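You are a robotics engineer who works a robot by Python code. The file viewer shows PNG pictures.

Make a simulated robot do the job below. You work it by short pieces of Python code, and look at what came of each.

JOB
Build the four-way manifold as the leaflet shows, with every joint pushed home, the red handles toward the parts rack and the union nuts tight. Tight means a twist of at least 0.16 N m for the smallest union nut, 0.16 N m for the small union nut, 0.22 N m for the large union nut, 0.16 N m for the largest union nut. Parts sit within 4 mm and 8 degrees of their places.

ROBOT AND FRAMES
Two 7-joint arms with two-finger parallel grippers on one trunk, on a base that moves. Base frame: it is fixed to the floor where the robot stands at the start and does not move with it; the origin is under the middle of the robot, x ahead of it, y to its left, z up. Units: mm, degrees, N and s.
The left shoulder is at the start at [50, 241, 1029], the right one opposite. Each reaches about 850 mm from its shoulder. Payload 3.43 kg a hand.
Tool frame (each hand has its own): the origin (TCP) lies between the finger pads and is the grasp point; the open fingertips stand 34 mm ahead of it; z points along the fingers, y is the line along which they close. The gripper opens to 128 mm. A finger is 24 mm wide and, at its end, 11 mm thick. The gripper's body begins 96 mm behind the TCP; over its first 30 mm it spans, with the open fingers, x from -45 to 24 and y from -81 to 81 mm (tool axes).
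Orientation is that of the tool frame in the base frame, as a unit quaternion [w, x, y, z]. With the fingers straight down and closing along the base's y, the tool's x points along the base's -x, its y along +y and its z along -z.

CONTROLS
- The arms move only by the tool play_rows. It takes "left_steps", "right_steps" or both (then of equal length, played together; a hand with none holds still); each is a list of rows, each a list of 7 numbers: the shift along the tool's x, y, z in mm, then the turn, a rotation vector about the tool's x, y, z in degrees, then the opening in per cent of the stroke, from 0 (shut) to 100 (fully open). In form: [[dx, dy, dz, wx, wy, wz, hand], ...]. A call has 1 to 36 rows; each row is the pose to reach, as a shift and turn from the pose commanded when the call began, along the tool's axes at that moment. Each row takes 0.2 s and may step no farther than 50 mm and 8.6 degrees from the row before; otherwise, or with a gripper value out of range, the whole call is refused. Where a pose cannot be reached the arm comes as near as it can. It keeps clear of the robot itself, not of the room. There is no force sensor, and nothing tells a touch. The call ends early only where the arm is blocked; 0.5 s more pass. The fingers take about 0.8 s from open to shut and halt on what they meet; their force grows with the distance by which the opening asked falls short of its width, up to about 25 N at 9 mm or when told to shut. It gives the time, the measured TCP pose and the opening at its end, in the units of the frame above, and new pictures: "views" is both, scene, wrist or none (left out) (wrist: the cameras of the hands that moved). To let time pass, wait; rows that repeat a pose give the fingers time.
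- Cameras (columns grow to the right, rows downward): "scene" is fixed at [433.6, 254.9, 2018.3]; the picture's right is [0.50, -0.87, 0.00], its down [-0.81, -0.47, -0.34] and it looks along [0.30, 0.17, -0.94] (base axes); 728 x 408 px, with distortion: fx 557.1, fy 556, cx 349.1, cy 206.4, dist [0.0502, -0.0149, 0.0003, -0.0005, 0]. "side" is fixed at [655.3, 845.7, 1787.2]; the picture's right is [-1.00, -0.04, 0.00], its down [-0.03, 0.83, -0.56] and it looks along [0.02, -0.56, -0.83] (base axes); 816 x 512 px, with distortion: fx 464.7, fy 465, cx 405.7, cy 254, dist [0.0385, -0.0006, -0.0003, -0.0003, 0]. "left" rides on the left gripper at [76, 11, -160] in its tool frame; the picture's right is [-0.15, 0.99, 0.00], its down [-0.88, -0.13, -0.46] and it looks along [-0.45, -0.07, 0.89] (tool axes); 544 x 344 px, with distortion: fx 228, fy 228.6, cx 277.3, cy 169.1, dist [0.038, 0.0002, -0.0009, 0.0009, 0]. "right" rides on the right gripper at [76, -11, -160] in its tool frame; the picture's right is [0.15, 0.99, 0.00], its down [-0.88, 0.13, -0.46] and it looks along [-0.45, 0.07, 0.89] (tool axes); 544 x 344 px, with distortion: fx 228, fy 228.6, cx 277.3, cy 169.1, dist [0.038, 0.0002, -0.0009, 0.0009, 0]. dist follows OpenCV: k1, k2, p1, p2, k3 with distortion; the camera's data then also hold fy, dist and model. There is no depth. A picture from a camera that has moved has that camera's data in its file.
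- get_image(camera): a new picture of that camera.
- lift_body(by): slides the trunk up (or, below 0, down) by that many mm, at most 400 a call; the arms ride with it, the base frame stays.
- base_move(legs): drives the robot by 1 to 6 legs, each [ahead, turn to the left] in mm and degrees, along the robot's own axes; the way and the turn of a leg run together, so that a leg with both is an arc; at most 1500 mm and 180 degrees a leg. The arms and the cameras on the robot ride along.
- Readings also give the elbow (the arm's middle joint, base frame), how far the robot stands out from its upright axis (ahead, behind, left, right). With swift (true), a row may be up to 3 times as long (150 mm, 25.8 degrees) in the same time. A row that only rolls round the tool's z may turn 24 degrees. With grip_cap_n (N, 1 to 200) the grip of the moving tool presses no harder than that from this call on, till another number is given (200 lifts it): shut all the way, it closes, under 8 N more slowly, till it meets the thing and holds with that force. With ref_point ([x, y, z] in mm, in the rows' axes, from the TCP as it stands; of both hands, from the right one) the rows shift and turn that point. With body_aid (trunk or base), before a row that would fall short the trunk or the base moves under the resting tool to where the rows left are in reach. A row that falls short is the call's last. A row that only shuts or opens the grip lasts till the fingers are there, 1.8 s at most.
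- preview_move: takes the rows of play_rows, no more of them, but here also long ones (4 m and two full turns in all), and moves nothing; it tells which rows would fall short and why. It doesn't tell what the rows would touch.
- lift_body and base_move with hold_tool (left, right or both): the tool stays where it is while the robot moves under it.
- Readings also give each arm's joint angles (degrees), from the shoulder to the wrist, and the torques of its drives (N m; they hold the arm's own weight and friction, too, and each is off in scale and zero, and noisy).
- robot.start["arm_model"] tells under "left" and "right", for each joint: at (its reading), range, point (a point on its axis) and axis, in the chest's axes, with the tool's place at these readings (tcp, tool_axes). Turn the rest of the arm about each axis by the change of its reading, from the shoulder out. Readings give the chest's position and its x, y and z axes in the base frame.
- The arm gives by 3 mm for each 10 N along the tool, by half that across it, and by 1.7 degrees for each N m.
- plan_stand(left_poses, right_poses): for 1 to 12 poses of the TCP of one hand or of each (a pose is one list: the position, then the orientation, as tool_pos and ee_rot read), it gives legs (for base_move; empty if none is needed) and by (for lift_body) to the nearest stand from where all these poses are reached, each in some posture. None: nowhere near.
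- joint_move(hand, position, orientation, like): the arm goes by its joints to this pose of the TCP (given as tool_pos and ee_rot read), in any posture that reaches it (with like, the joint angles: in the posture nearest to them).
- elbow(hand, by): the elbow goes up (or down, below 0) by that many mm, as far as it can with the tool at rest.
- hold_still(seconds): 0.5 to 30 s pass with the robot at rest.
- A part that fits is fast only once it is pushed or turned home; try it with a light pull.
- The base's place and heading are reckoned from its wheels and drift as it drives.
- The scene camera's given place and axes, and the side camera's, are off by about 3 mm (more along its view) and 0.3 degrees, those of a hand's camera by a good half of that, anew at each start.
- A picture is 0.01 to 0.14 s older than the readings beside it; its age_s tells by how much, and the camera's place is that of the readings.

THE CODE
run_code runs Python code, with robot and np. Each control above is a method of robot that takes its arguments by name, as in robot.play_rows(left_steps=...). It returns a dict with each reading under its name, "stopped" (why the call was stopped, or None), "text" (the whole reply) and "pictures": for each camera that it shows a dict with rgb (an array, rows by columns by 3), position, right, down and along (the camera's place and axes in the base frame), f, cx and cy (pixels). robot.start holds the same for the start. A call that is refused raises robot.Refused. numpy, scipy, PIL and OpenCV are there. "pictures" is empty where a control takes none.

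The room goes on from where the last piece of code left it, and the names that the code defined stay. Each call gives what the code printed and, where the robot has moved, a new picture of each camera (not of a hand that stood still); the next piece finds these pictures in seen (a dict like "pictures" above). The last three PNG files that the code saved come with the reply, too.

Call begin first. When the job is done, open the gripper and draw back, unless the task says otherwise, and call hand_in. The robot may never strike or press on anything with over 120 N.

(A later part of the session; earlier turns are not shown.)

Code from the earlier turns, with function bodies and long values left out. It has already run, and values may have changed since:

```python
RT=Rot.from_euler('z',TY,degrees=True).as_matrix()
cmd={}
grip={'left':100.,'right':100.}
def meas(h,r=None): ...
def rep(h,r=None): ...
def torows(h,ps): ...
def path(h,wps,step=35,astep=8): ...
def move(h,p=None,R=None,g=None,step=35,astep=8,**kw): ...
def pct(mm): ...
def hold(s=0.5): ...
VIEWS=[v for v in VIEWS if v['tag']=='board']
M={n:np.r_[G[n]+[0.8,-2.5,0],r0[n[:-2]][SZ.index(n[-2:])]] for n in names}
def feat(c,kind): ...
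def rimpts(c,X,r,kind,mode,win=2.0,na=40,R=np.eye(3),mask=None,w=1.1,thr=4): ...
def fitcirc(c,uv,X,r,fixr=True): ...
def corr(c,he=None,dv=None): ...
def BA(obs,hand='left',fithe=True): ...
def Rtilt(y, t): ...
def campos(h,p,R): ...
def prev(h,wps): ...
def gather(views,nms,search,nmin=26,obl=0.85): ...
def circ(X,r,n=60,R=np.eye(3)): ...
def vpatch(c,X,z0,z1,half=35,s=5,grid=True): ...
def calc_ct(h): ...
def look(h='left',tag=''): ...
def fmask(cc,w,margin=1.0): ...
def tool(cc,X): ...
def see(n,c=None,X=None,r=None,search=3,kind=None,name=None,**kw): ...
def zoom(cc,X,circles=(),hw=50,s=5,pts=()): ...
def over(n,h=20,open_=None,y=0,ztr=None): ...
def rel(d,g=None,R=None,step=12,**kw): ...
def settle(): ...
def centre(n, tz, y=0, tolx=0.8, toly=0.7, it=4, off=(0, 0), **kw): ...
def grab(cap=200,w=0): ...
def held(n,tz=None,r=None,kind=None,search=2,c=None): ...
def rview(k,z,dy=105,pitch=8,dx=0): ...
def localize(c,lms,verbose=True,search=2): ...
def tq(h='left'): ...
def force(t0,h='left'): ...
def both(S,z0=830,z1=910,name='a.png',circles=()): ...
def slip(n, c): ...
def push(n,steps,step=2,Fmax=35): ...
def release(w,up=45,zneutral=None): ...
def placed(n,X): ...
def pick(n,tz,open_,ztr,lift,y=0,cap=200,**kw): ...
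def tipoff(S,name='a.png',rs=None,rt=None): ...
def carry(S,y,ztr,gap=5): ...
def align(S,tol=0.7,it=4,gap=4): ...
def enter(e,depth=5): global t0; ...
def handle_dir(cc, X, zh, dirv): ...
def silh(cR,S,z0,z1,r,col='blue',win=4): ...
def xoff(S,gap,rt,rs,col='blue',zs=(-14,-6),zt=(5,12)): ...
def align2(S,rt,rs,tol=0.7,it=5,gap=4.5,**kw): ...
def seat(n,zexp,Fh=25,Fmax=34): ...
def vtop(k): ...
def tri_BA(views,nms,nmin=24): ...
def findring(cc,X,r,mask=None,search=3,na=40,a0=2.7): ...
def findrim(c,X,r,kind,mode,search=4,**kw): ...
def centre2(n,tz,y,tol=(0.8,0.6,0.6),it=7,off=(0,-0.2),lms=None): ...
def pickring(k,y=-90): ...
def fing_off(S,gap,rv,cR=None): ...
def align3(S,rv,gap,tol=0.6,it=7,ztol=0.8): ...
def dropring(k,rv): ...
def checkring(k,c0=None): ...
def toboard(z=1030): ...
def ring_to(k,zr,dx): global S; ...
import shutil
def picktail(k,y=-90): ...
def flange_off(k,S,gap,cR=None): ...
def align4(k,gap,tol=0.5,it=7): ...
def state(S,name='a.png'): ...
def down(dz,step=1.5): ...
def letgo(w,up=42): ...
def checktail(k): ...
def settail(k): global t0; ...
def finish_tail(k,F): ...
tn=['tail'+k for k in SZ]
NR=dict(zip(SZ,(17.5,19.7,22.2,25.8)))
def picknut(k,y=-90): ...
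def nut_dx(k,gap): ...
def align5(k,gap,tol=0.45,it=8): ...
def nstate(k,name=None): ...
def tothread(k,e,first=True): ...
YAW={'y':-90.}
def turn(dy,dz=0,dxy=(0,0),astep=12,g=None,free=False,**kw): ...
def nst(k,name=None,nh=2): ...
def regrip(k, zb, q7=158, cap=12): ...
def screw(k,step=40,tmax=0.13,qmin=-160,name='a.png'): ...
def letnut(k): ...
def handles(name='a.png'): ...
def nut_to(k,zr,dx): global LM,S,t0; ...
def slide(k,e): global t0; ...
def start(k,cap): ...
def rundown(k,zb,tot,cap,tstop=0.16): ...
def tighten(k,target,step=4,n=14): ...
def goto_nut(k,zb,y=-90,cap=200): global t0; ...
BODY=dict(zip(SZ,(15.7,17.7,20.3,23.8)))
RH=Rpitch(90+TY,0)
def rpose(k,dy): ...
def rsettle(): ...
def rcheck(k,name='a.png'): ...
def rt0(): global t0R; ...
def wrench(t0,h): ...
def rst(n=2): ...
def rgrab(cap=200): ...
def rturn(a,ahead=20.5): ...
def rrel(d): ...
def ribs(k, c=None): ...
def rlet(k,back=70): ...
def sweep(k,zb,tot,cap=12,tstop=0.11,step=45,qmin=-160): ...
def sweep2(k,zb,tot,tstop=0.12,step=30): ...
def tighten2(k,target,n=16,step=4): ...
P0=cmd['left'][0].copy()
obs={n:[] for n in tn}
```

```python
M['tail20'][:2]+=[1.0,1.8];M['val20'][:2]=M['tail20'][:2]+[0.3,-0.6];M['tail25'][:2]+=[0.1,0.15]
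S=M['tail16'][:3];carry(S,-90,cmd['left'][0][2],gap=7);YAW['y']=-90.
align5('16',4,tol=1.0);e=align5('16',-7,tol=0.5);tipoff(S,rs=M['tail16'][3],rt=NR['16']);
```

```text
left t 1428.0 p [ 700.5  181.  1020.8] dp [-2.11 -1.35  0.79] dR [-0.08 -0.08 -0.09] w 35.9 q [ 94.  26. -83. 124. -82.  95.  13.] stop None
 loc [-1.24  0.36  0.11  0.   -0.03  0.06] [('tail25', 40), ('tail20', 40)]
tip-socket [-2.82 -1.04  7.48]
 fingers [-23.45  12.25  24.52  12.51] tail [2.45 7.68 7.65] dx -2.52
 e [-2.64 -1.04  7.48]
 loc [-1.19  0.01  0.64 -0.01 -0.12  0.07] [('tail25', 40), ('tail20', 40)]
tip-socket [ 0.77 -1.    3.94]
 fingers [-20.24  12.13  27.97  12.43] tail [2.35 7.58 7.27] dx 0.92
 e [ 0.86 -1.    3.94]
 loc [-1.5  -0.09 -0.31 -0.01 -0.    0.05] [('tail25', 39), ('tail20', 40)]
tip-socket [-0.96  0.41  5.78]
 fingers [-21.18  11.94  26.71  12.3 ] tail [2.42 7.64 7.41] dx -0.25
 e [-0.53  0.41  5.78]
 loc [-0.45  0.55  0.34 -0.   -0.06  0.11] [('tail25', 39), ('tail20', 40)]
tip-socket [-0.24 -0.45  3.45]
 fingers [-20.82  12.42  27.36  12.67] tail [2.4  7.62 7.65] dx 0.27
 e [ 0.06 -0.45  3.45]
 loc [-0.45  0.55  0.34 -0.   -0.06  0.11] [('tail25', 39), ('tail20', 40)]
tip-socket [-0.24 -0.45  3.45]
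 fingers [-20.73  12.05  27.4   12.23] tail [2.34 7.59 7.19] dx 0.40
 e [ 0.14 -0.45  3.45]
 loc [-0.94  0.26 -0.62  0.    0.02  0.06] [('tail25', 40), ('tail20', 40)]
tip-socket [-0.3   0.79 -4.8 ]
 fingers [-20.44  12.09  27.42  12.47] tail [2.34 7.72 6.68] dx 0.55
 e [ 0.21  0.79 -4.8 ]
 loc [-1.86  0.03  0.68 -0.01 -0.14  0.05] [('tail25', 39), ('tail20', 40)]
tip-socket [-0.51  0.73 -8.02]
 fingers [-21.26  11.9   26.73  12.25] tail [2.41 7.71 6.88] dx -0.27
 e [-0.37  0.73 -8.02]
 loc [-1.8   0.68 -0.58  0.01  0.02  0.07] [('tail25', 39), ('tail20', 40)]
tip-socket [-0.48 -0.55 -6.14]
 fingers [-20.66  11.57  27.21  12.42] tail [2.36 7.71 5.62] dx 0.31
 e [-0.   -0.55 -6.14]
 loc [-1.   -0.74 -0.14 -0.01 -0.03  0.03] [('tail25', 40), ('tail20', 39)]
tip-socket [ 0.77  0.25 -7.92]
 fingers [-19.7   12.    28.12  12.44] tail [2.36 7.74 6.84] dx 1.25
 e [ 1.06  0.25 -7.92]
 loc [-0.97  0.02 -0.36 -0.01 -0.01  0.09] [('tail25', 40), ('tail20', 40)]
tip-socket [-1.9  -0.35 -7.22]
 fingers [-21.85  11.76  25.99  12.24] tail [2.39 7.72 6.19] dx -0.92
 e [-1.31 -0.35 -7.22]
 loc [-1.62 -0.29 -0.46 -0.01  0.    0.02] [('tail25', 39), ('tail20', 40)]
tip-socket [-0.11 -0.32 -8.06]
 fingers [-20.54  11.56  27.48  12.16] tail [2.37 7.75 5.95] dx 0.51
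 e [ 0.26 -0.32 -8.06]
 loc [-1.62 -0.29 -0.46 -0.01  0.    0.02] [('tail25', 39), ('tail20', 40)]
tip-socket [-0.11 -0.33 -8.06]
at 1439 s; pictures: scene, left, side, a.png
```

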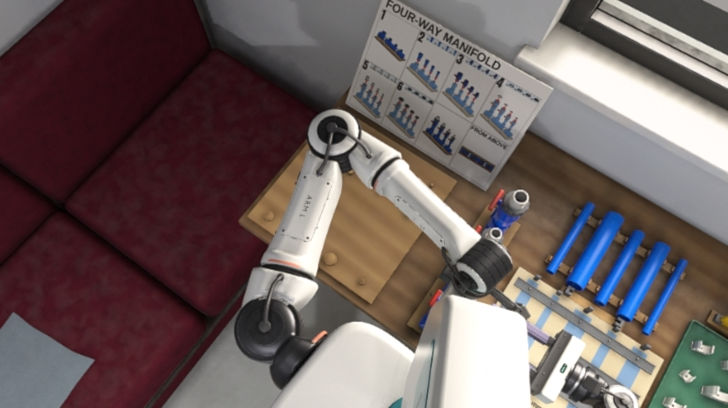

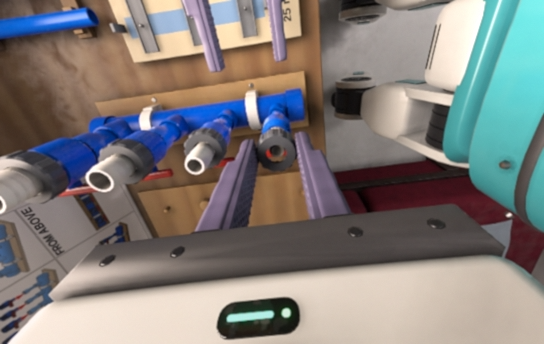

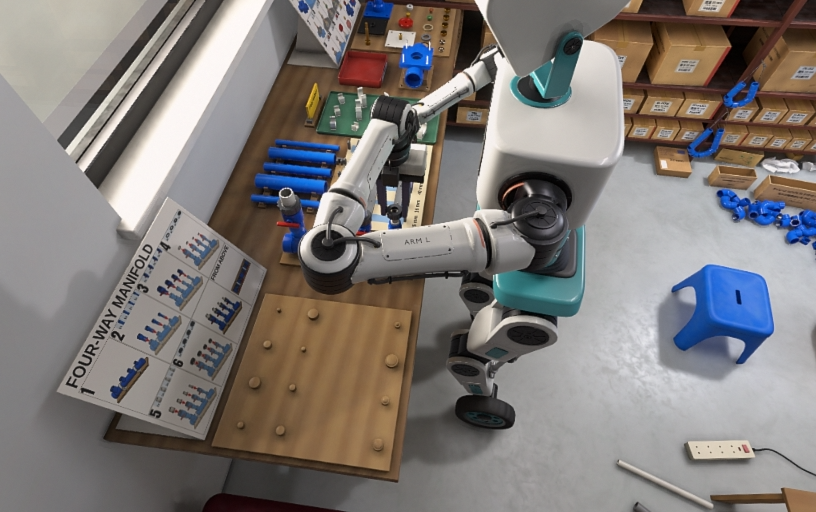

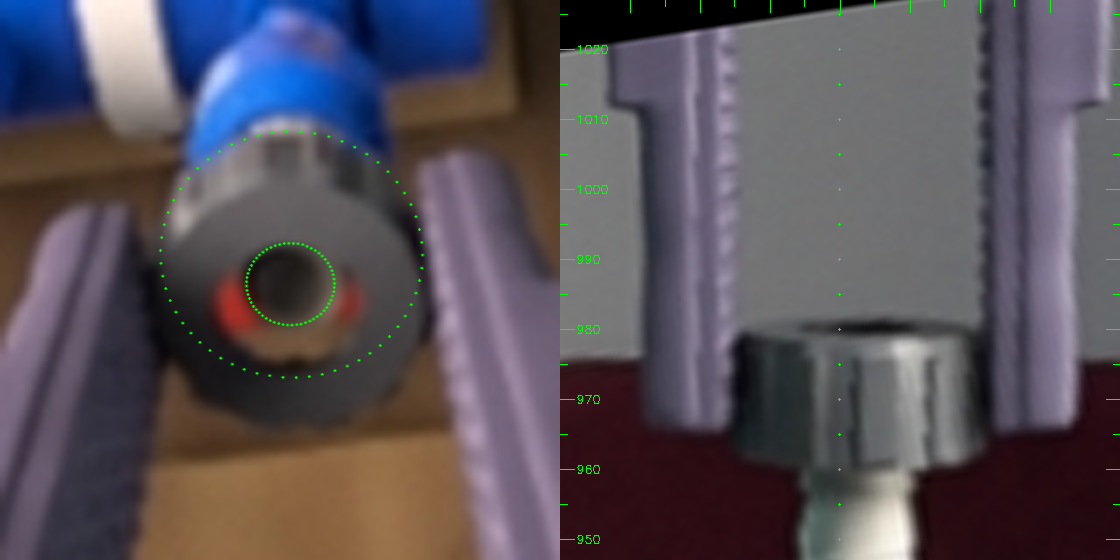

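```python
print(RT.T@(M['tail16'][:3]-M['val16'][:3]))
e=e-np.array([0.3,0,0]);e,F=slide('16',e)
```

```text
[-1.15  0.14 36.23]
nut bottom: xy from tail, z over lip [-0.53  0.02 19.39] F [-0.09 -0.77 -1.23] t7 -0.00 cmd-read [ 1.37 -0.1  -2.95]
nut bottom: xy from tail, z over lip [-0.29  0.31  6.9 ] F [ 0.88  0.05 -0.86] t7 -0.00 cmd-read [ 0.84 -0.15  0.45]
nut bottom: xy from tail, z over lip [0.85 0.41 1.03] F [ 0.61 -0.69 -0.87] t7 -0.00 cmd-read [-0.81 -0.65 -1.66]
nut bottom: xy from tail, z over lip [ 0.55 -0.15  0.31] F [ 0.29 -0.87  0.76] t7 0.01 cmd-read [-1.44 -0.34 -2.06]
nut bottom: xy from tail, z over lip [ 0.37 -0.   -2.51] F [-1.35 -1.35 -0.54] t7 -0.01 cmd-read [-0.74  0.06 -2.26]
nut bottom: xy from tail, z over lip [ 0.31 -0.02 -2.53] F [-0.52 -0.3   4.07] t7 0.01 cmd-read [-0.64  0.06 -4.26]
nut bottom: xy from tail, z over lip [ 0.31 -0.02 -2.53] F [-0.52 -0.3   4.07] t7 0.01 cmd-read [-0.64  0.06 -4.26]
at 1450 s; pictures: scene, left, side, b.png, a.png, c.png
```

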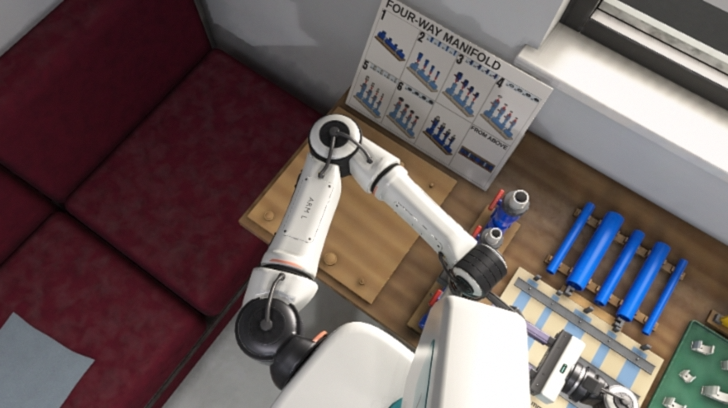

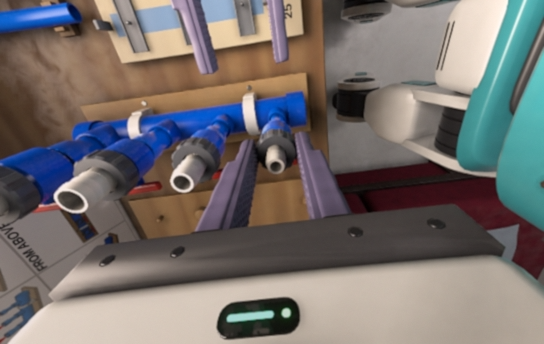

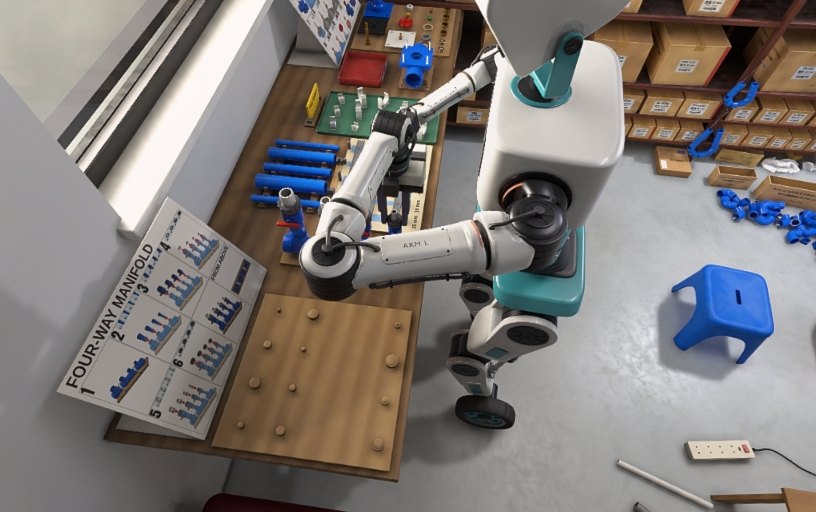

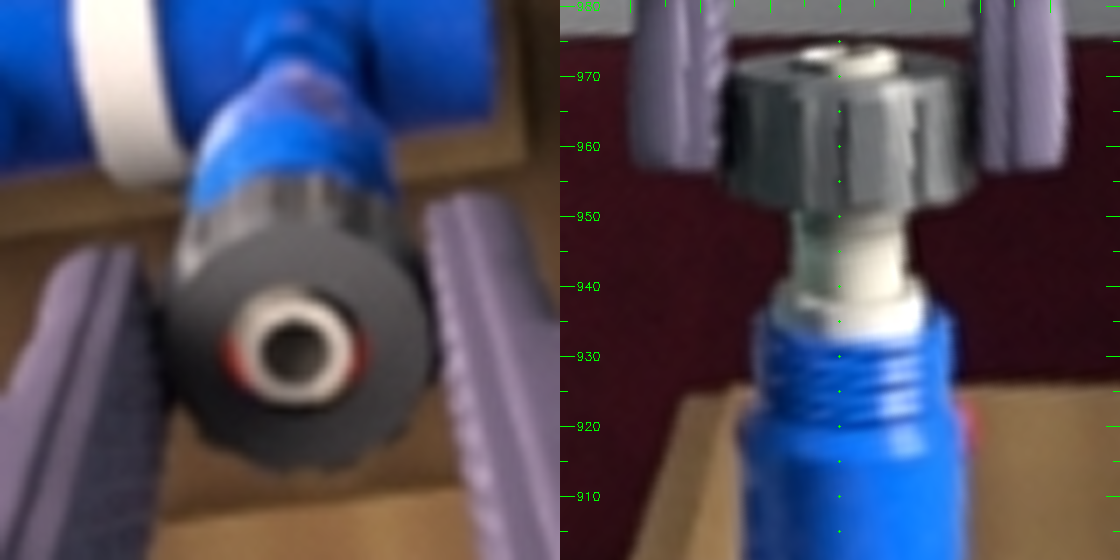

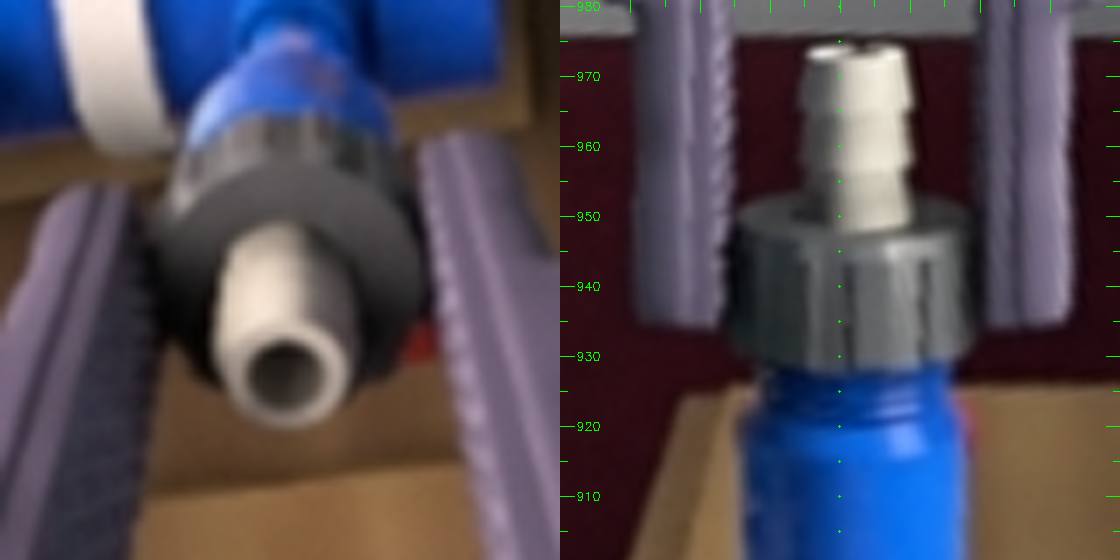

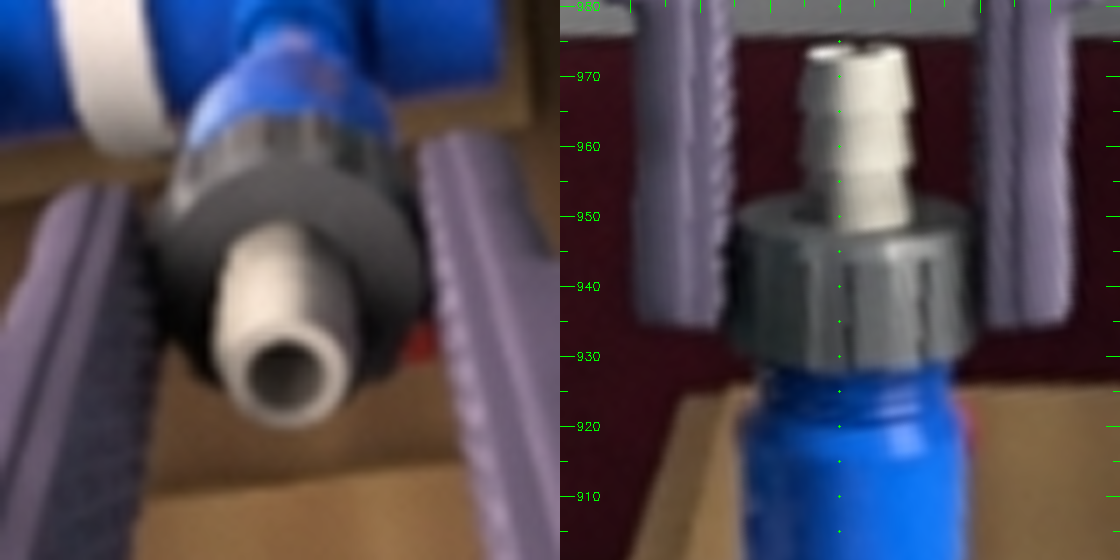

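```python
g=grip['left']
r=robot.preview_move(left_steps=[[0,0,0,0,0,a,g] for a in range(20,175,20)]+[[0,0,0,0,0,172,g]]);print(r['text'][:600])
r=robot.preview_move(left_steps=[[0,0,0,0,0,-a,g] for a in range(20,150,20)]);print(r['text'][:600])
```

```text
every row is in reach
every row is in reach
at 1450 s; pictures: scene, side
```

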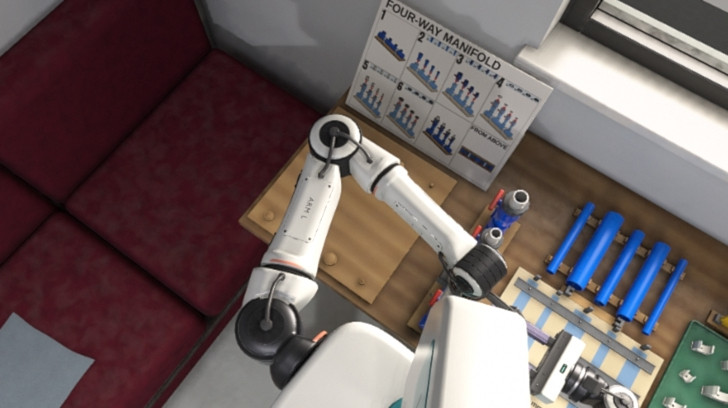

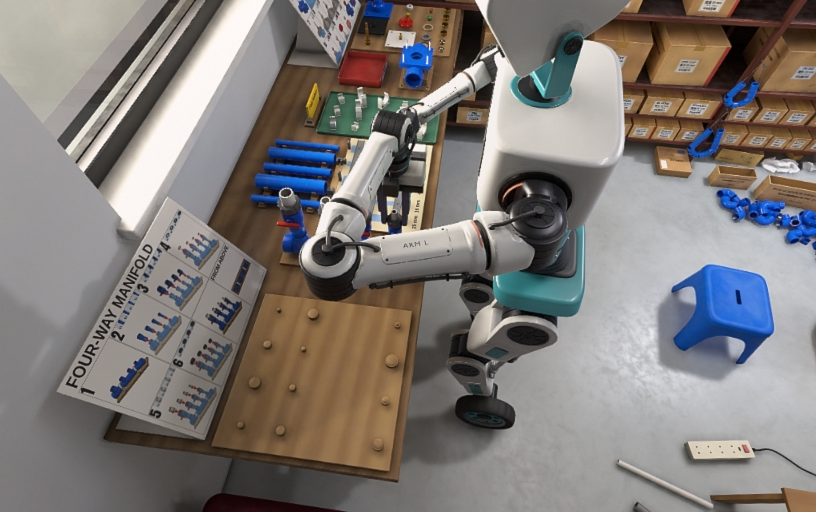

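```python
PITCH=2.2;M['val16'][:2]=M['tail16'][:2]+[0.5,0]
tot=start('16',12);shutil.copy('a.png','c.png')
```

```text
yaw -124 q7 -22 z -2.3 -1.8 F [-0.6  0.8  6.7] t7 -0.04 cmd-read [-0.4  0.1 -4.1] lag [-0.24  0.04 -0.61] w 35.7
yaw -159 q7 -56 z -2.5 -3.1 F [-0.5  0.6  4. ] t7 -0.04 cmd-read [-0.2 -0.1 -4. ] lag [-0.09  0.15 -0.49] w 35.7
yaw -193 q7 -91 z -3.5 -2.6 F [-2.7  1.1  4.2] t7 -0.01 cmd-read [ 0.2 -0.1 -3.1] lag [-0.    0.3  -0.21] w 35.7
yaw -228 q7 -125 z -3.9 -3.0 F [-0.5  0.3  3.4] t7 -0.05 cmd-read [ 0.3 -0.4 -2.9] lag [ 0.11  0.04 -0.35] w 35.7
yaw -262 q7 -160 z -3.6 -3.0 F [-0.3  1.4  2. ] t7 -0.04 cmd-read [-0.9 -1.  -3.3] lag [ 0.14  0.15 -0.16] w 35.7
at 1459 s; pictures: scene, left, side, a.png, c.png
```

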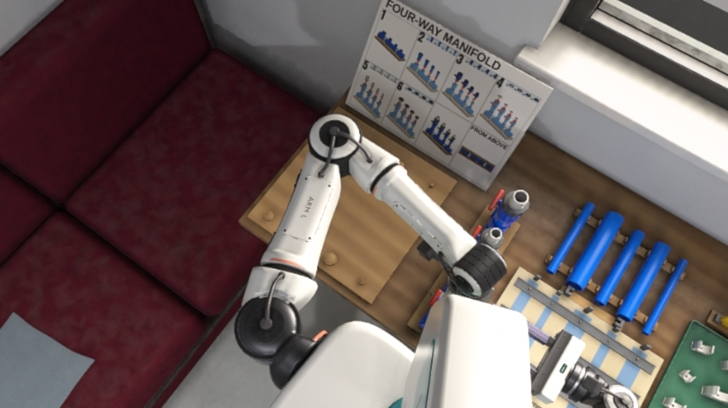

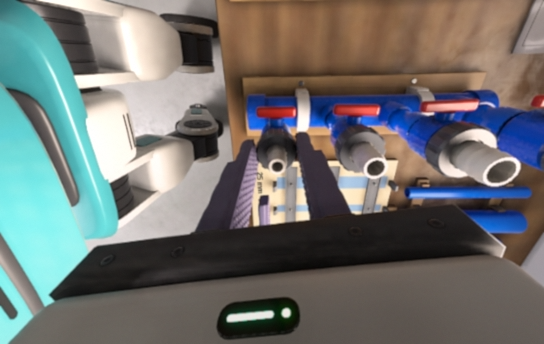

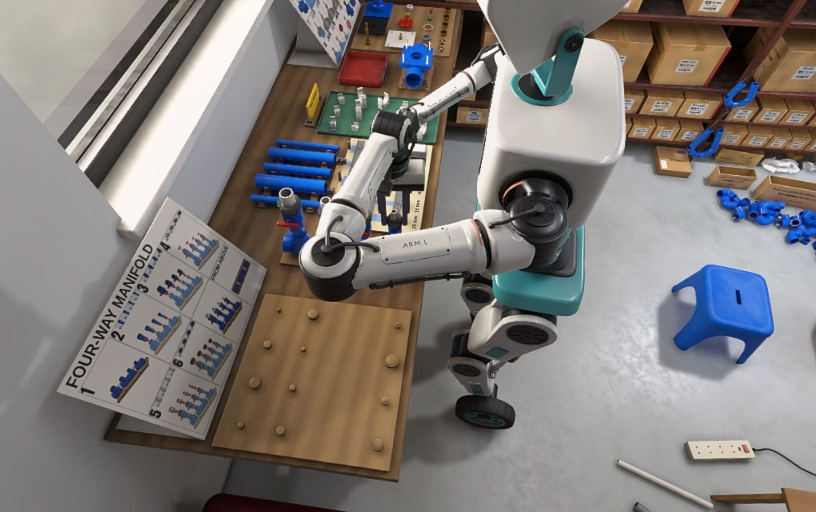

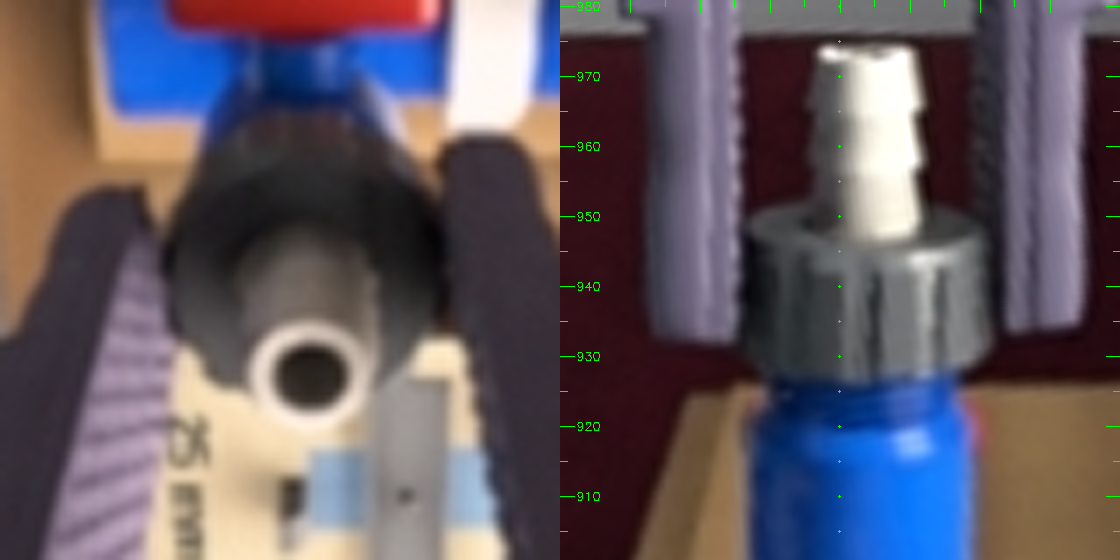

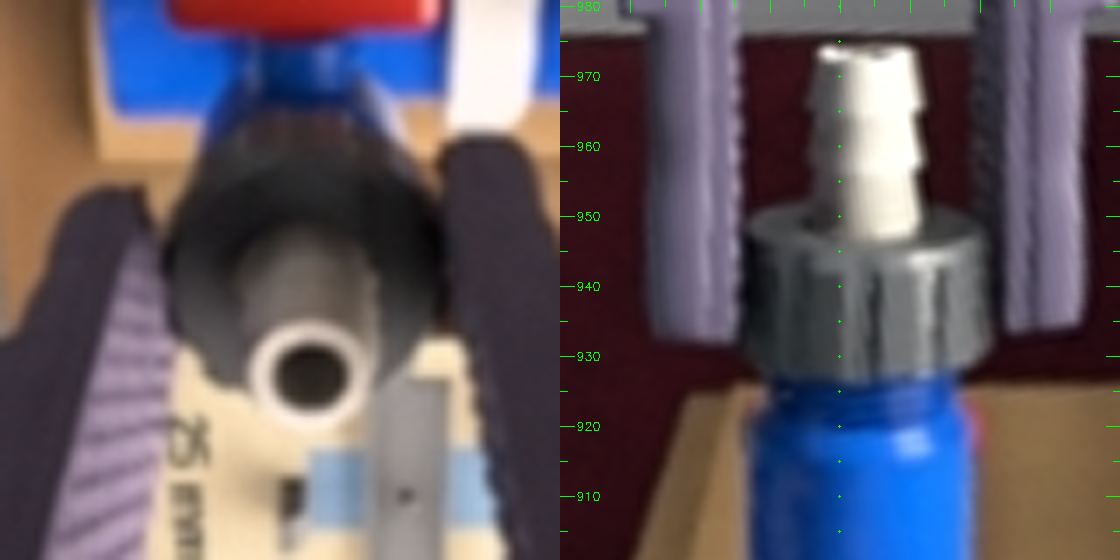

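```python
letnut('16');handles()
ps=path('right',[(rpose('16',75),RH,pct(2*BODY['16']+15)),(rpose('16',20),None)],35,8)
print(robot.preview_move(right_steps=torows('right',ps))['text'][:500])
move('right',rpose('16',75),RH,pct(2*BODY['16']+15),quiet=True);rsettle()
move('right',rpose('16',46),step=10,quiet=True);rsettle();hold(0.5);cc,cR=rcheck('16');rep('right');print(RT.T@(meas('right')[0]-M['val16'][:3]))
```

```text
16 handle (np.float64(90.3), np.float64(39.1), array([-0.3, 28.2]))
20 handle (np.float64(91.1), np.float64(41.6), array([ 0.2, 29.6]))
every row is in reach
right t 1470.1 p [699.4 134.  908.6] dp [ 0.05 -0.39  0.32] dR [-0.04  0.02  0.02] w 46.7 q [  20.   42.  -58.  102.  -39.   45. -106.] stop None
[  0.64 -48.85 -27.37]
at 1470 s; pictures: scene, right, left, side, a.png
```

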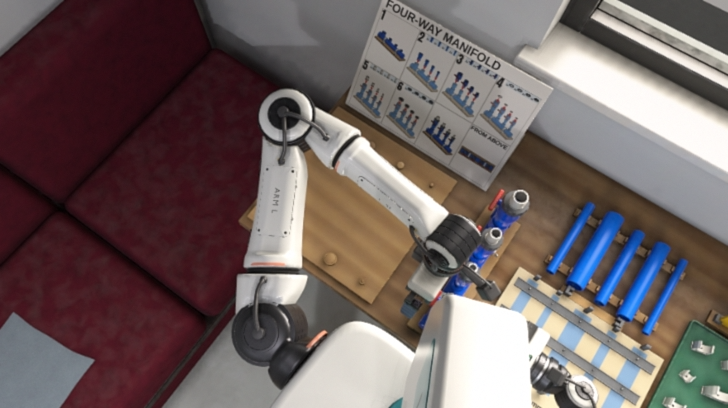

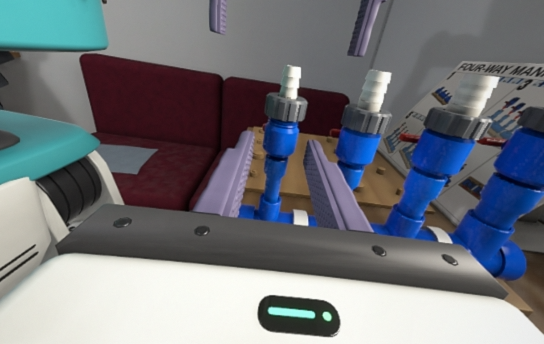

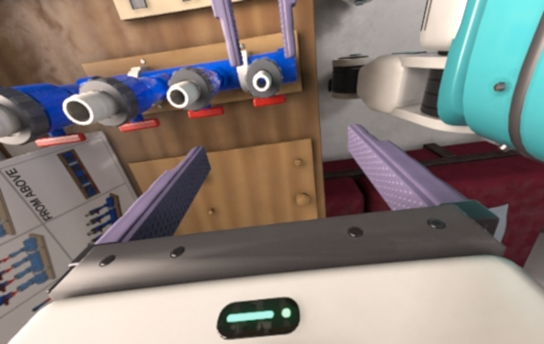

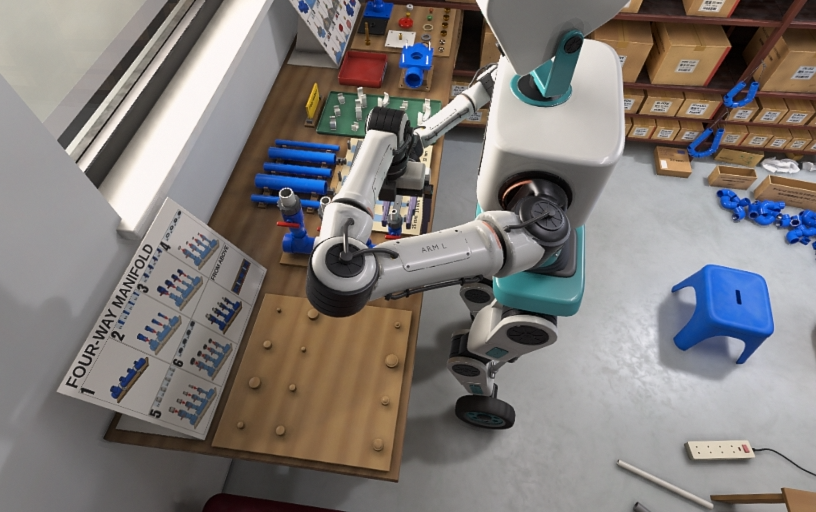

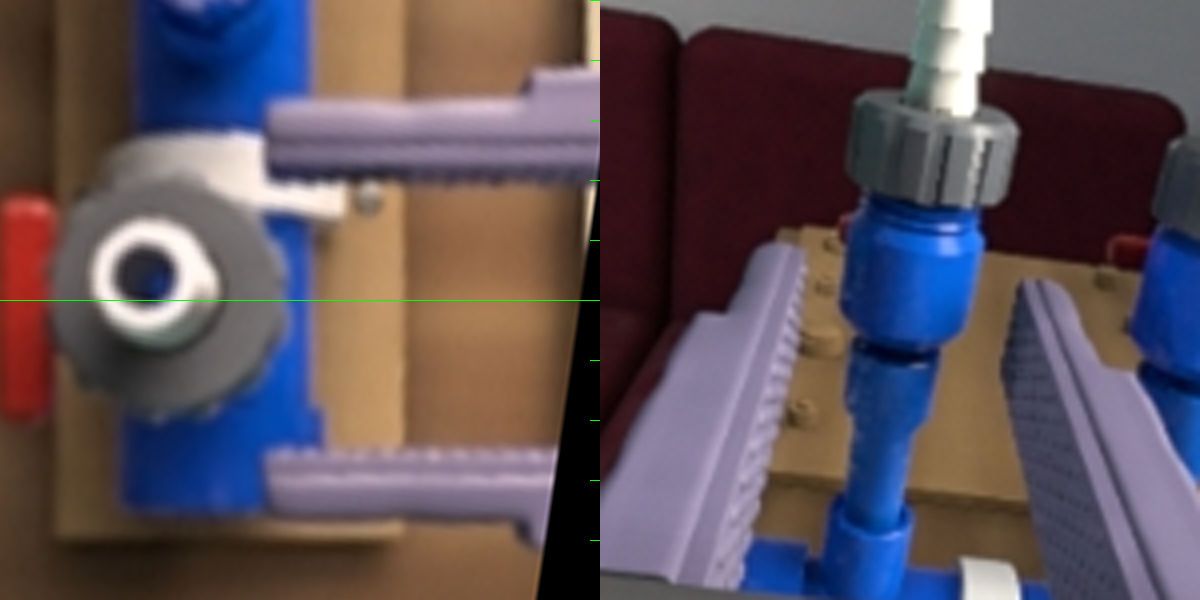

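```python
p=cmd['right'][0]+RT@np.array([0.1,25.5,-2]);move('right',p,RH,step=6,quiet=True);rsettle()
hold(0.5);cc,cR=rcheck('16');rep('right');print(RT.T@(meas('right')[0]-M['val16'][:3]))
```

```text
right t 1472.6 p [700.9 162.5 905.8] dp [ 0.08  0.23 -0.09] dR [-0.07  0.07  0.13] w 46.7 q [  21.   38.  -60.  102.  -42.   42. -104.] stop None
[ -0.6  -20.34 -30.17]
at 1473 s; pictures: scene, right, side, a.png
```

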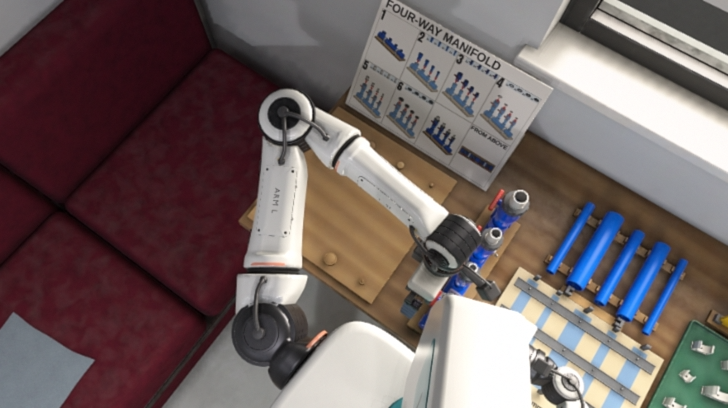

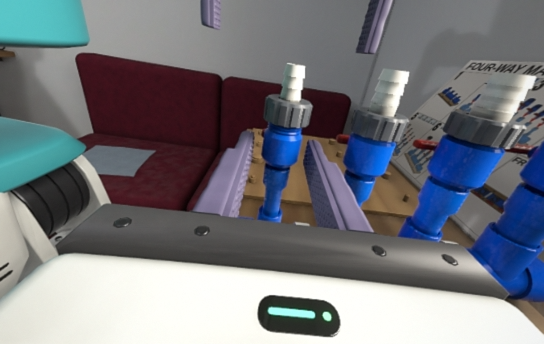

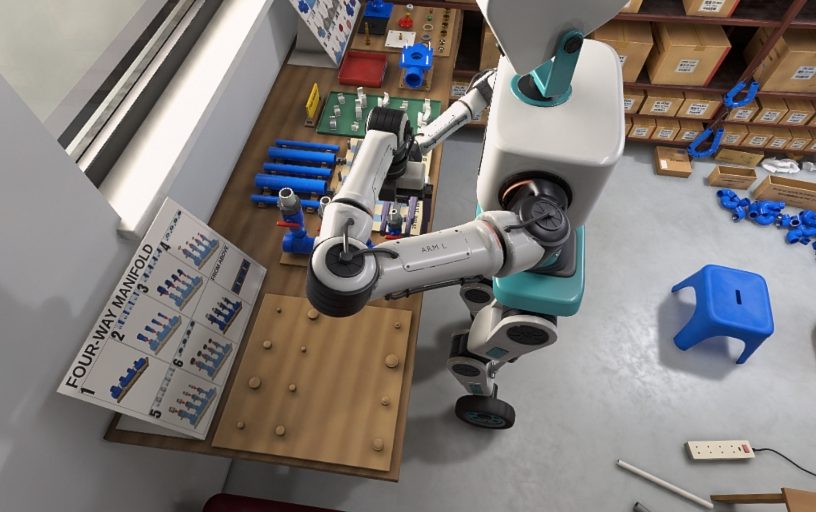

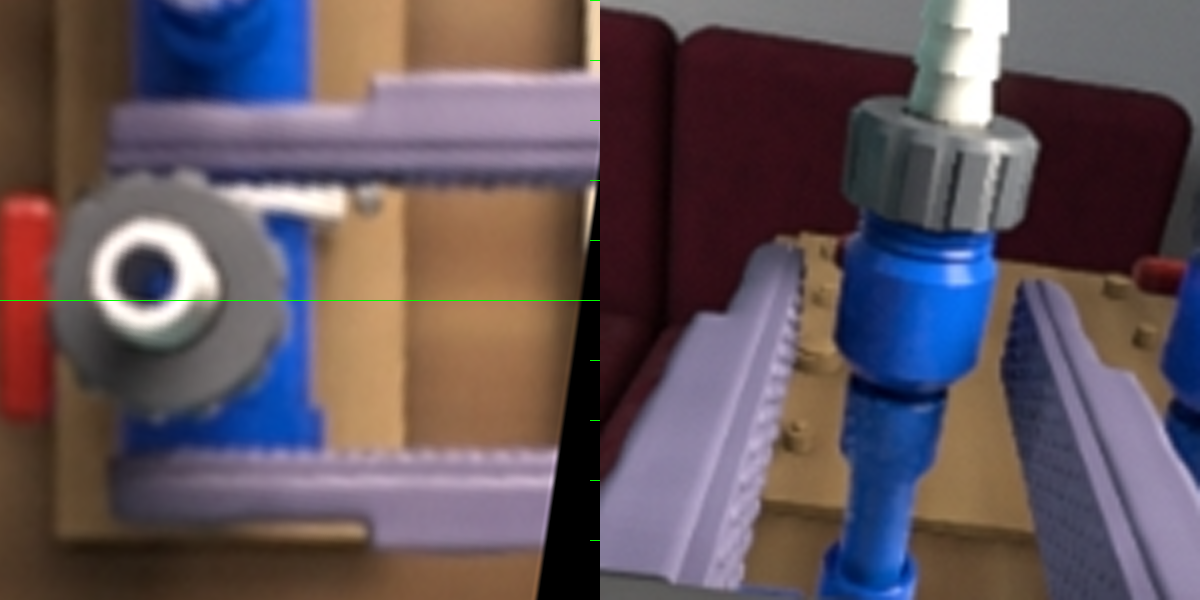

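```python
rt0();rgrab(8);rst();rgrab(200);rst()
PITCH=2.2;zb=-4.8
turn(143,astep=22,free=True);settle()
goto_nut('16',zb,y=53,cap=12)
shutil.copy('a.png','b.png')
zb,tot,t7=sweep2('16',zb,tot,step=45);rst()
```

```text
right t 1475.9 p [701.6 160.9 905.9] dp [ 0.78 -1.37  0.01] dR [-0.24  0.14  0.19] w 31.4 q [  21.   38.  -60.  102.  -42.   42. -104.] stop None
right F(table) [-0.1 -0.6  0.2] W [ 0.08 -0.1   0.85 -0.    0.    0.  ] cmd-read [-0.9  1.3 -0. ] yaw 90.3 w 31.1
right t 1477.6 p [701.6 161.  905.9] dp [ 0.78 -1.27  0.01] dR [-0.18  0.19 -0.1 ] w 30.7 q [  21.   38.  -60.  102.  -42.   42. -104.] stop None
right F(table) [ 0.1 -0.3  0. ] W [ 0.22 -0.3  -0.07  0.   -0.    0.  ] cmd-read [-0.9  1.2 -0. ] yaw 89.9 w 30.7
 see tail16 X [703.13 182.76 972.21] tool [-0.48  1.26 56.08] r 5.61 n 40 rms 0.15
 see tail16 X [703.16 182.73 972.21] tool [ 0.21 -0.66 51.79] r 5.67 n 37 rms 0.11
 see tail16 X [703.13 182.74 972.21] tool [ 0.18 -0.67 51.87] r 5.67 n 38 rms 0.14
 see tail16 X [703.11 182.68 972.21] tool [ 0.56  0.25 -2.15] r 5.67 n 38 rms 0.12
 see tail16 X [703.11 182.65 972.21] tool [-0.48 -0.08 -0.99] r 5.68 n 38 rms 0.11
left t 1491.5 p [703.8 180.9 969.1] dp [ 0.05 -0.04 -0.2 ] dR [-0.11  0.04  0.03] w 35.8 q [ 110.   24. -108.  125.  -80.   72.  154.] stop None
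yaw 53 q7 154 z -6.9 -6.2 F [-0.  -0.1 -0.1] t7 -0.00 cmd-read [-0.1  0.   0.2] lag [-0.04 -0.11 -0.03] w 35.8
t0 [14.79  0.06  3.93 -0.43  0.05 -0.01  0.01]
yaw 8 q7 109 z -7.2 -6.5 F [ 2.7  1.  -0.2] t7 -0.03 cmd-read [ 0.4 -0.2  0.2] lag [0.03 0.25 0.45] w 35.8
yaw -37 q7 64 z -7.5 -6.1 F [-0.6  2.6 -0.8] t7 0.05 cmd-read [-0.1 -1.   0.3] lag [-0.05 -0.23  0.33] w 35.8
yaw -82 q7 19 z -7.7 -5.8 F [ 0.4 -0.  -4.7] t7 0.04 cmd-read [-0.5 -1.   0.2] lag [-0.06 -0.12  0.08] w 35.9
yaw -127 q7 -25 z -7.3 -6.6 F [-0.7  1.4 -2. ] t7 0.03 cmd-read [-1.  -1.1 -0.5] lag [-0.22 -0.13  0.07] w 35.9
yaw -172 q7 -70 z -7.6 -7.7 F [0.6 0.1 1.3] t7 -0.05 cmd-read [-1.1 -1.1 -0.5] lag [-0.15 -0.13  0.1 ] w 35.9
yaw -217 q7 -115 z -7.8 -8.1 F [ 1.  -1.1 -5.4] t7 0.05 cmd-read [-1.1 -0.9 -0.5] lag [0.26 0.15 0.07] w 35.9
yaw -262 q7 -159 z -7.7 -8.0 F [ 4.4 -2.  -5.7] t7 -0.04 cmd-read [ 1.  -0.4 -0.9] lag [-0.17 -0.13  0.32] w 35.8
yaw -262 q7 -159 z -7.7 -8.0 F [ 4.4 -1.7 -5.7] t7 -0.02 cmd-read [ 1.  -0.4 -0.9] lag [-0.25 -0.21  0.32] w 35.8
== total 485.50000000000006 zb -6.714 t7 -0.043333333333333335
right F(table) [-0.8  0.5  0.2] W [ 0.31  0.16 -1.01  0.   -0.    0.  ] cmd-read [-0.6  1.3 -0.1] yaw 89.8 w 30.7
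at 1510 s; pictures: scene, right, left, side, b.png, a.png
```

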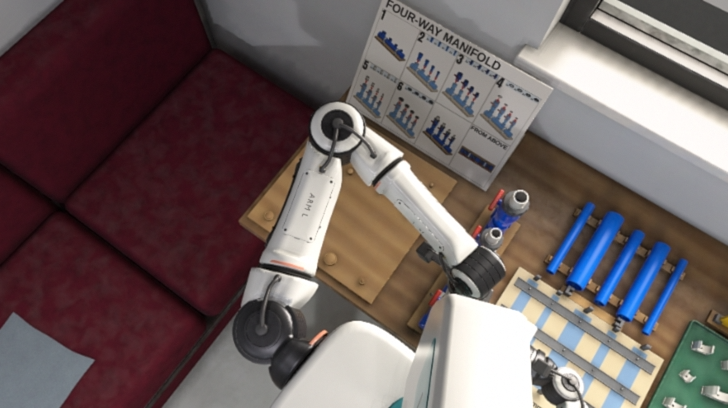

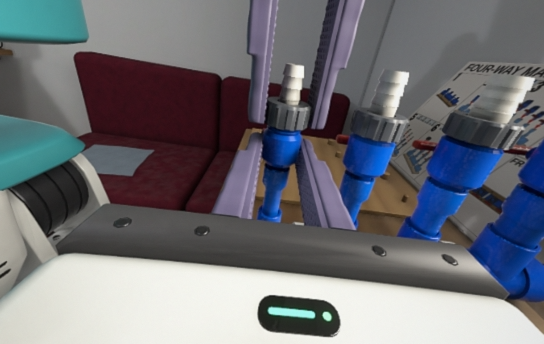

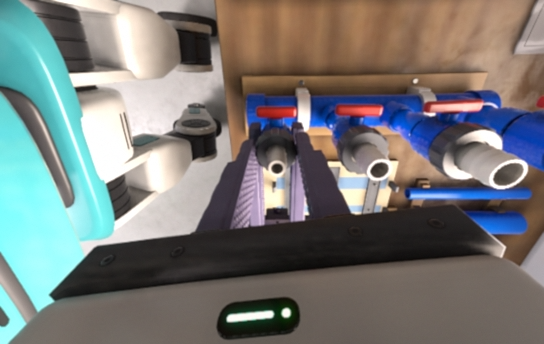

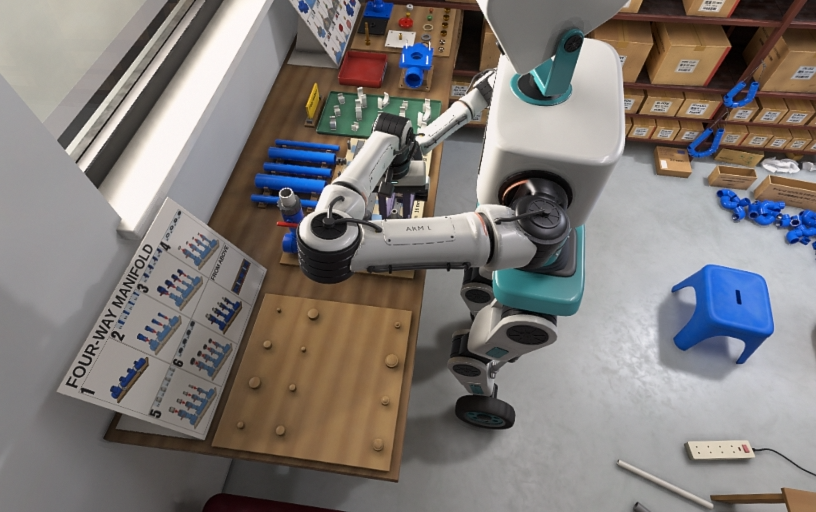

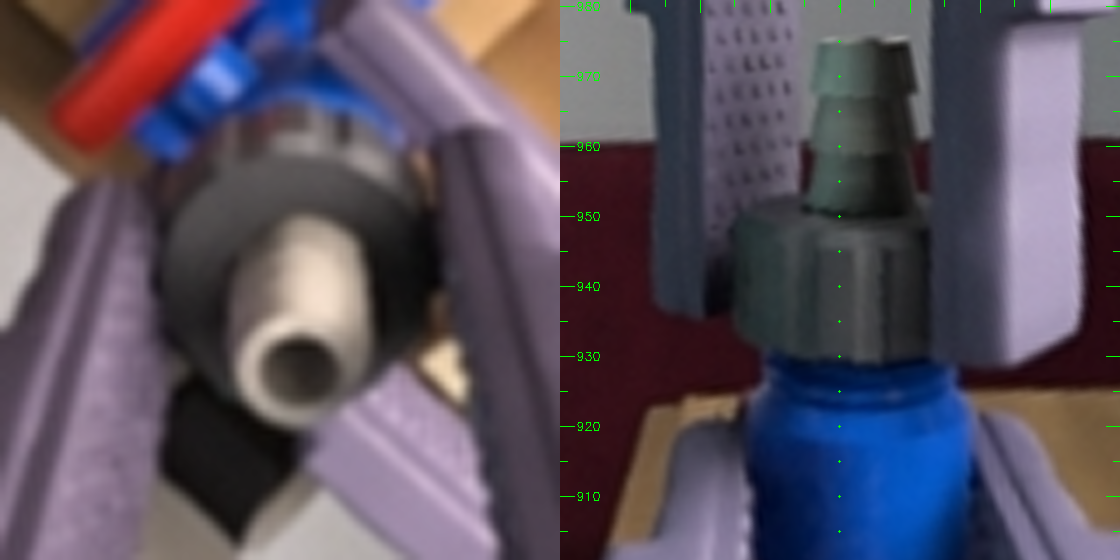

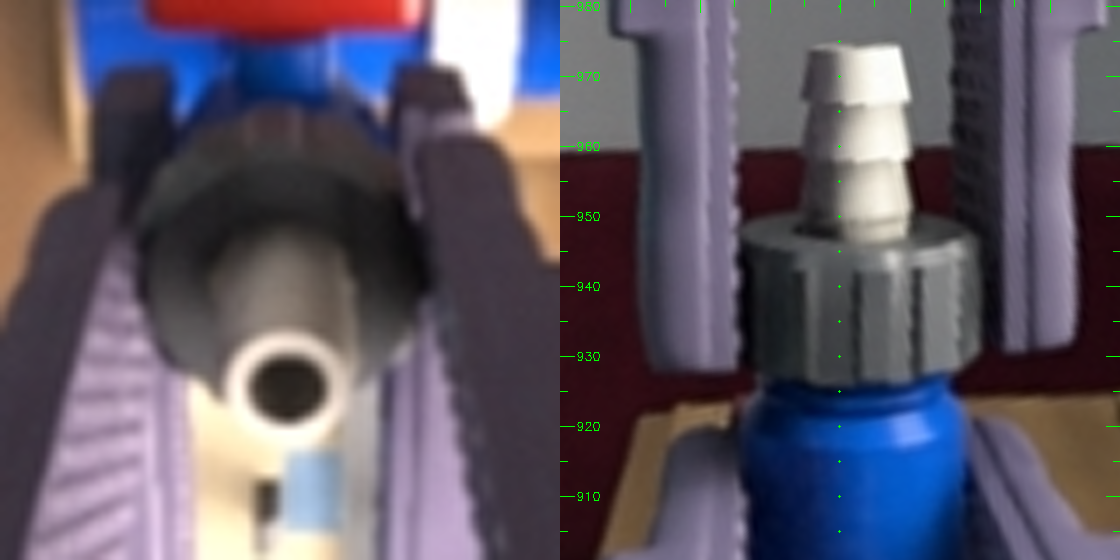

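```python
PITCH=2.6;zb=-6.3
regrip('16',zb,cap=12);zb,tot,t7=sweep2('16',zb,tot,step=40);rst();shutil.copy('a.png','b.png')
if abs(t7)<0.12:
    regrip('16',zb,cap=12);zb,tot,t7=sweep2('16',zb,tot,step=20);rst()
```

```text
see tail16 X [702.9  182.48 972.21] tool [-1.7   1.35 -2.25] r 5.67 n 37 rms 0.12
 see tail16 X [702.95 182.45 972.21] tool [ 0.12 -0.23 -1.79] r 5.64 n 38 rms 0.08
left t 1519.7 p [703.4 181.4 969.8] dp [-0.14  0.19  0.06] dR [-0.08 -0.04  0.01] w 36.0 q [ 110.   24. -108.  125.  -81.   72.  157.] stop None
yaw 16 q7 117 z -7.9 -6.1 F [-2.1 -0.1  1.9] t7 -0.01 cmd-read [ 0.5 -0.6  0.7] lag [ 0.07 -0.46  0.31] w 36.0
yaw -24 q7 77 z -8.2 -6.7 F [-1.9  2.1  2.7] t7 -0.03 cmd-read [ 0.5 -1.   0.7] lag [-0.04 -0.24  0.06] w 36.0
yaw -64 q7 38 z -7.1 -8.5 F [-0.2  4.3  3.2] t7 0.03 cmd-read [ 0.5 -0.3 -0.7] lag [-0.04 -0.28  0.2 ] w 35.9
yaw -104 q7 -2 z -7.4 -8.1 F [ 1.1  2.5 -0.5] t7 -0.06 cmd-read [ 0.2 -0.2 -0.7] lag [-0.17 -0.41  0.19] w 35.9
yaw -144 q7 -42 z -8.7 -7.5 F [ 2.1  2.1 -1.4] t7 -0.04 cmd-read [ 1.1 -0.5  0.3] lag [-0.44 -0.23  0.02] w 35.9
yaw -184 q7 -82 z -6.9 -8.2 F [1.6 3.3 1.2] t7 0.01 cmd-read [ 0.4  0.4 -1.8] lag [-0.48  0.05  0.27] w 36.0
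yaw -224 q7 -122 z -7.2 -9.2 F [3.5 1.1 0.8] t7 -0.05 cmd-read [ 0.9  0.6 -1.8] lag [-0.32  0.17  0.2 ] w 36.0
yaw -262 q7 -161 z -7.9 -8.7 F [0.5 1.7 1.6] t7 -0.05 cmd-read [-0.5  1.  -1.4] lag [0.25 0.27 0.58] w 36.0
yaw -262 q7 -161 z -7.9 -8.7 F [0.5 2.1 1.6] t7 -0.10 cmd-read [-0.5  1.  -1.4] lag [0.25 0.27 0.58] w 36.0
== total 803.1000000000001 zb -8.593777777777778 t7 -0.05333333333333334
right F(table) [ 0.8 -0.5 -1. ] W [ 1.17 -1.58 -2.95  0.01 -0.    0.  ] cmd-read [-0.6  1.6 -0. ] yaw 90.1 w 30.7
 see tail16 X [702.87 182.36 972.21] tool [-2.81  0.68 -3.33] r 5.64 n 37 rms 0.12
 see tail16 X [702.9  182.38 972.21] tool [ 0.46  0.04 -4.79] r 5.67 n 37 rms 0.12
left t 1547.8 p [701.7 180.3 966.6] dp [-0.34  0.06 -0.19] dR [ 0.01  0.04 -0.1 ] w 36.3 q [ 106.   24. -106.  125.  -83.   74.  158.] stop None
yaw 36 q7 138 z -8.5 -8.6 F [-1.3  2.2 -0.8] t7 0.03 cmd-read [ 0.4 -0.6 -0.9] lag [ 0.2  -0.22 -0.19] w 36.3
yaw 16 q7 118 z -9.3 -9.0 F [-0.9  2.1  2.1] t7 -0.04 cmd-read [ 0.8 -0.9 -0.2] lag [ 0.16 -0.25  0.11] w 36.3
yaw -4 q7 98 z -9.4 -10.5 F [-3.3  0.8 -1.4] t7 -0.05 cmd-read [ 0.5 -1.7 -0.2] lag [-0.01 -0.27 -0.04] w 36.3
yaw -24 q7 78 z -9.2 -7.7 F [-2.5  4.1  2.2] t7 -0.06 cmd-read [-0.2 -2.6 -0.6] lag [ 0.02 -0.4   0.21] w 36.3
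yaw -44 q7 58 z -9.3 -9.5 F [-3.7  5.2  0.1] t7 -0.06 cmd-read [-0.7 -2.9 -0.6] lag [-0.21 -0.45 -0.05] w 36.3
yaw -64 q7 38 z -9.2 -9.2 F [-0.2  3.8 -0.7] t7 -0.02 cmd-read [-1.4 -1.9 -0.9] lag [-0.29 -0.4   0.05] w 36.3
yaw -84 q7 18 z -9.2 -10.3 F [ 0.6  3.7 -3.3] t7 0.04 cmd-read [-1.8 -1.9 -1. ] lag [-0.04 -0.18  0.26] w 36.2
yaw -104 q7 -2 z -10.4 -9.7 F [ 2.3  3.7 -0.5] t7 -0.08 cmd-read [-0.8 -2.9  0. ] lag [-0.06 -0.57  0.14] w 36.2
yaw -124 q7 -22 z -10.5 -10.4 F [ 2.7  3.4 -0.6] t7 -0.06 cmd-read [-1.2 -2.8 -0. ] lag [-0.14 -0.04  0.25] w 36.2
yaw -144 q7 -42 z -9.8 -10.0 F [ 3.9  1.5 -1.4] t7 -0.02 cmd-read [-1.6 -0.8 -0.9] lag [-0.27 -0.4   0.07] w 36.2
yaw -164 q7 -62 z -9.9 -9.3 F [ 3.9  1.3 -1.6] t7 -0.04 cmd-read [-1.7 -0.4 -0.9] lag [-0.44 -0.35  0.11] w 36.2
yaw -184 q7 -81 z -10.0 -9.8 F [ 3.9  0.4 -2. ] t7 0.06 cmd-read [-0.8 -1.1 -0.9] lag [-0.35  0.07 -0.16] w 36.2
yaw -204 q7 -101 z -10.0 -9.5 F [ 3.3 -0.2 -3.1] t7 -0.03 cmd-read [-1.4 -0.2 -1.1] lag [-0.19  0.21 -0.26] w 36.3
yaw -224 q7 -121 z -10.3 -9.6 F [ 0.6  3.  -1.4] t7 -0.23 cmd-read [-0.1 -2.6 -0.9] lag [ 0.    0.55 -0.41] w 35.6
yaw -224 q7 -121 z -10.3 -9.6 F [ 0.6  3.2 -1.4] t7 -0.24 cmd-read [-0.1 -2.6 -0.9] lag [ 0.    0.55 -0.41] w 35.6
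== total 1082.1000000000001 zb -10.608777777777778 t7 -0.23333333333333334
right F(table) [ 0.9 -1.6 -0.2] W [ 1.81 -1.23  0.09 -0.    0.    0.  ] cmd-read [-0.6  1.7 -0.1] yaw 90.0 w 30.7
at 1574 s; pictures: scene, right, left, side, b.png, a.png
```

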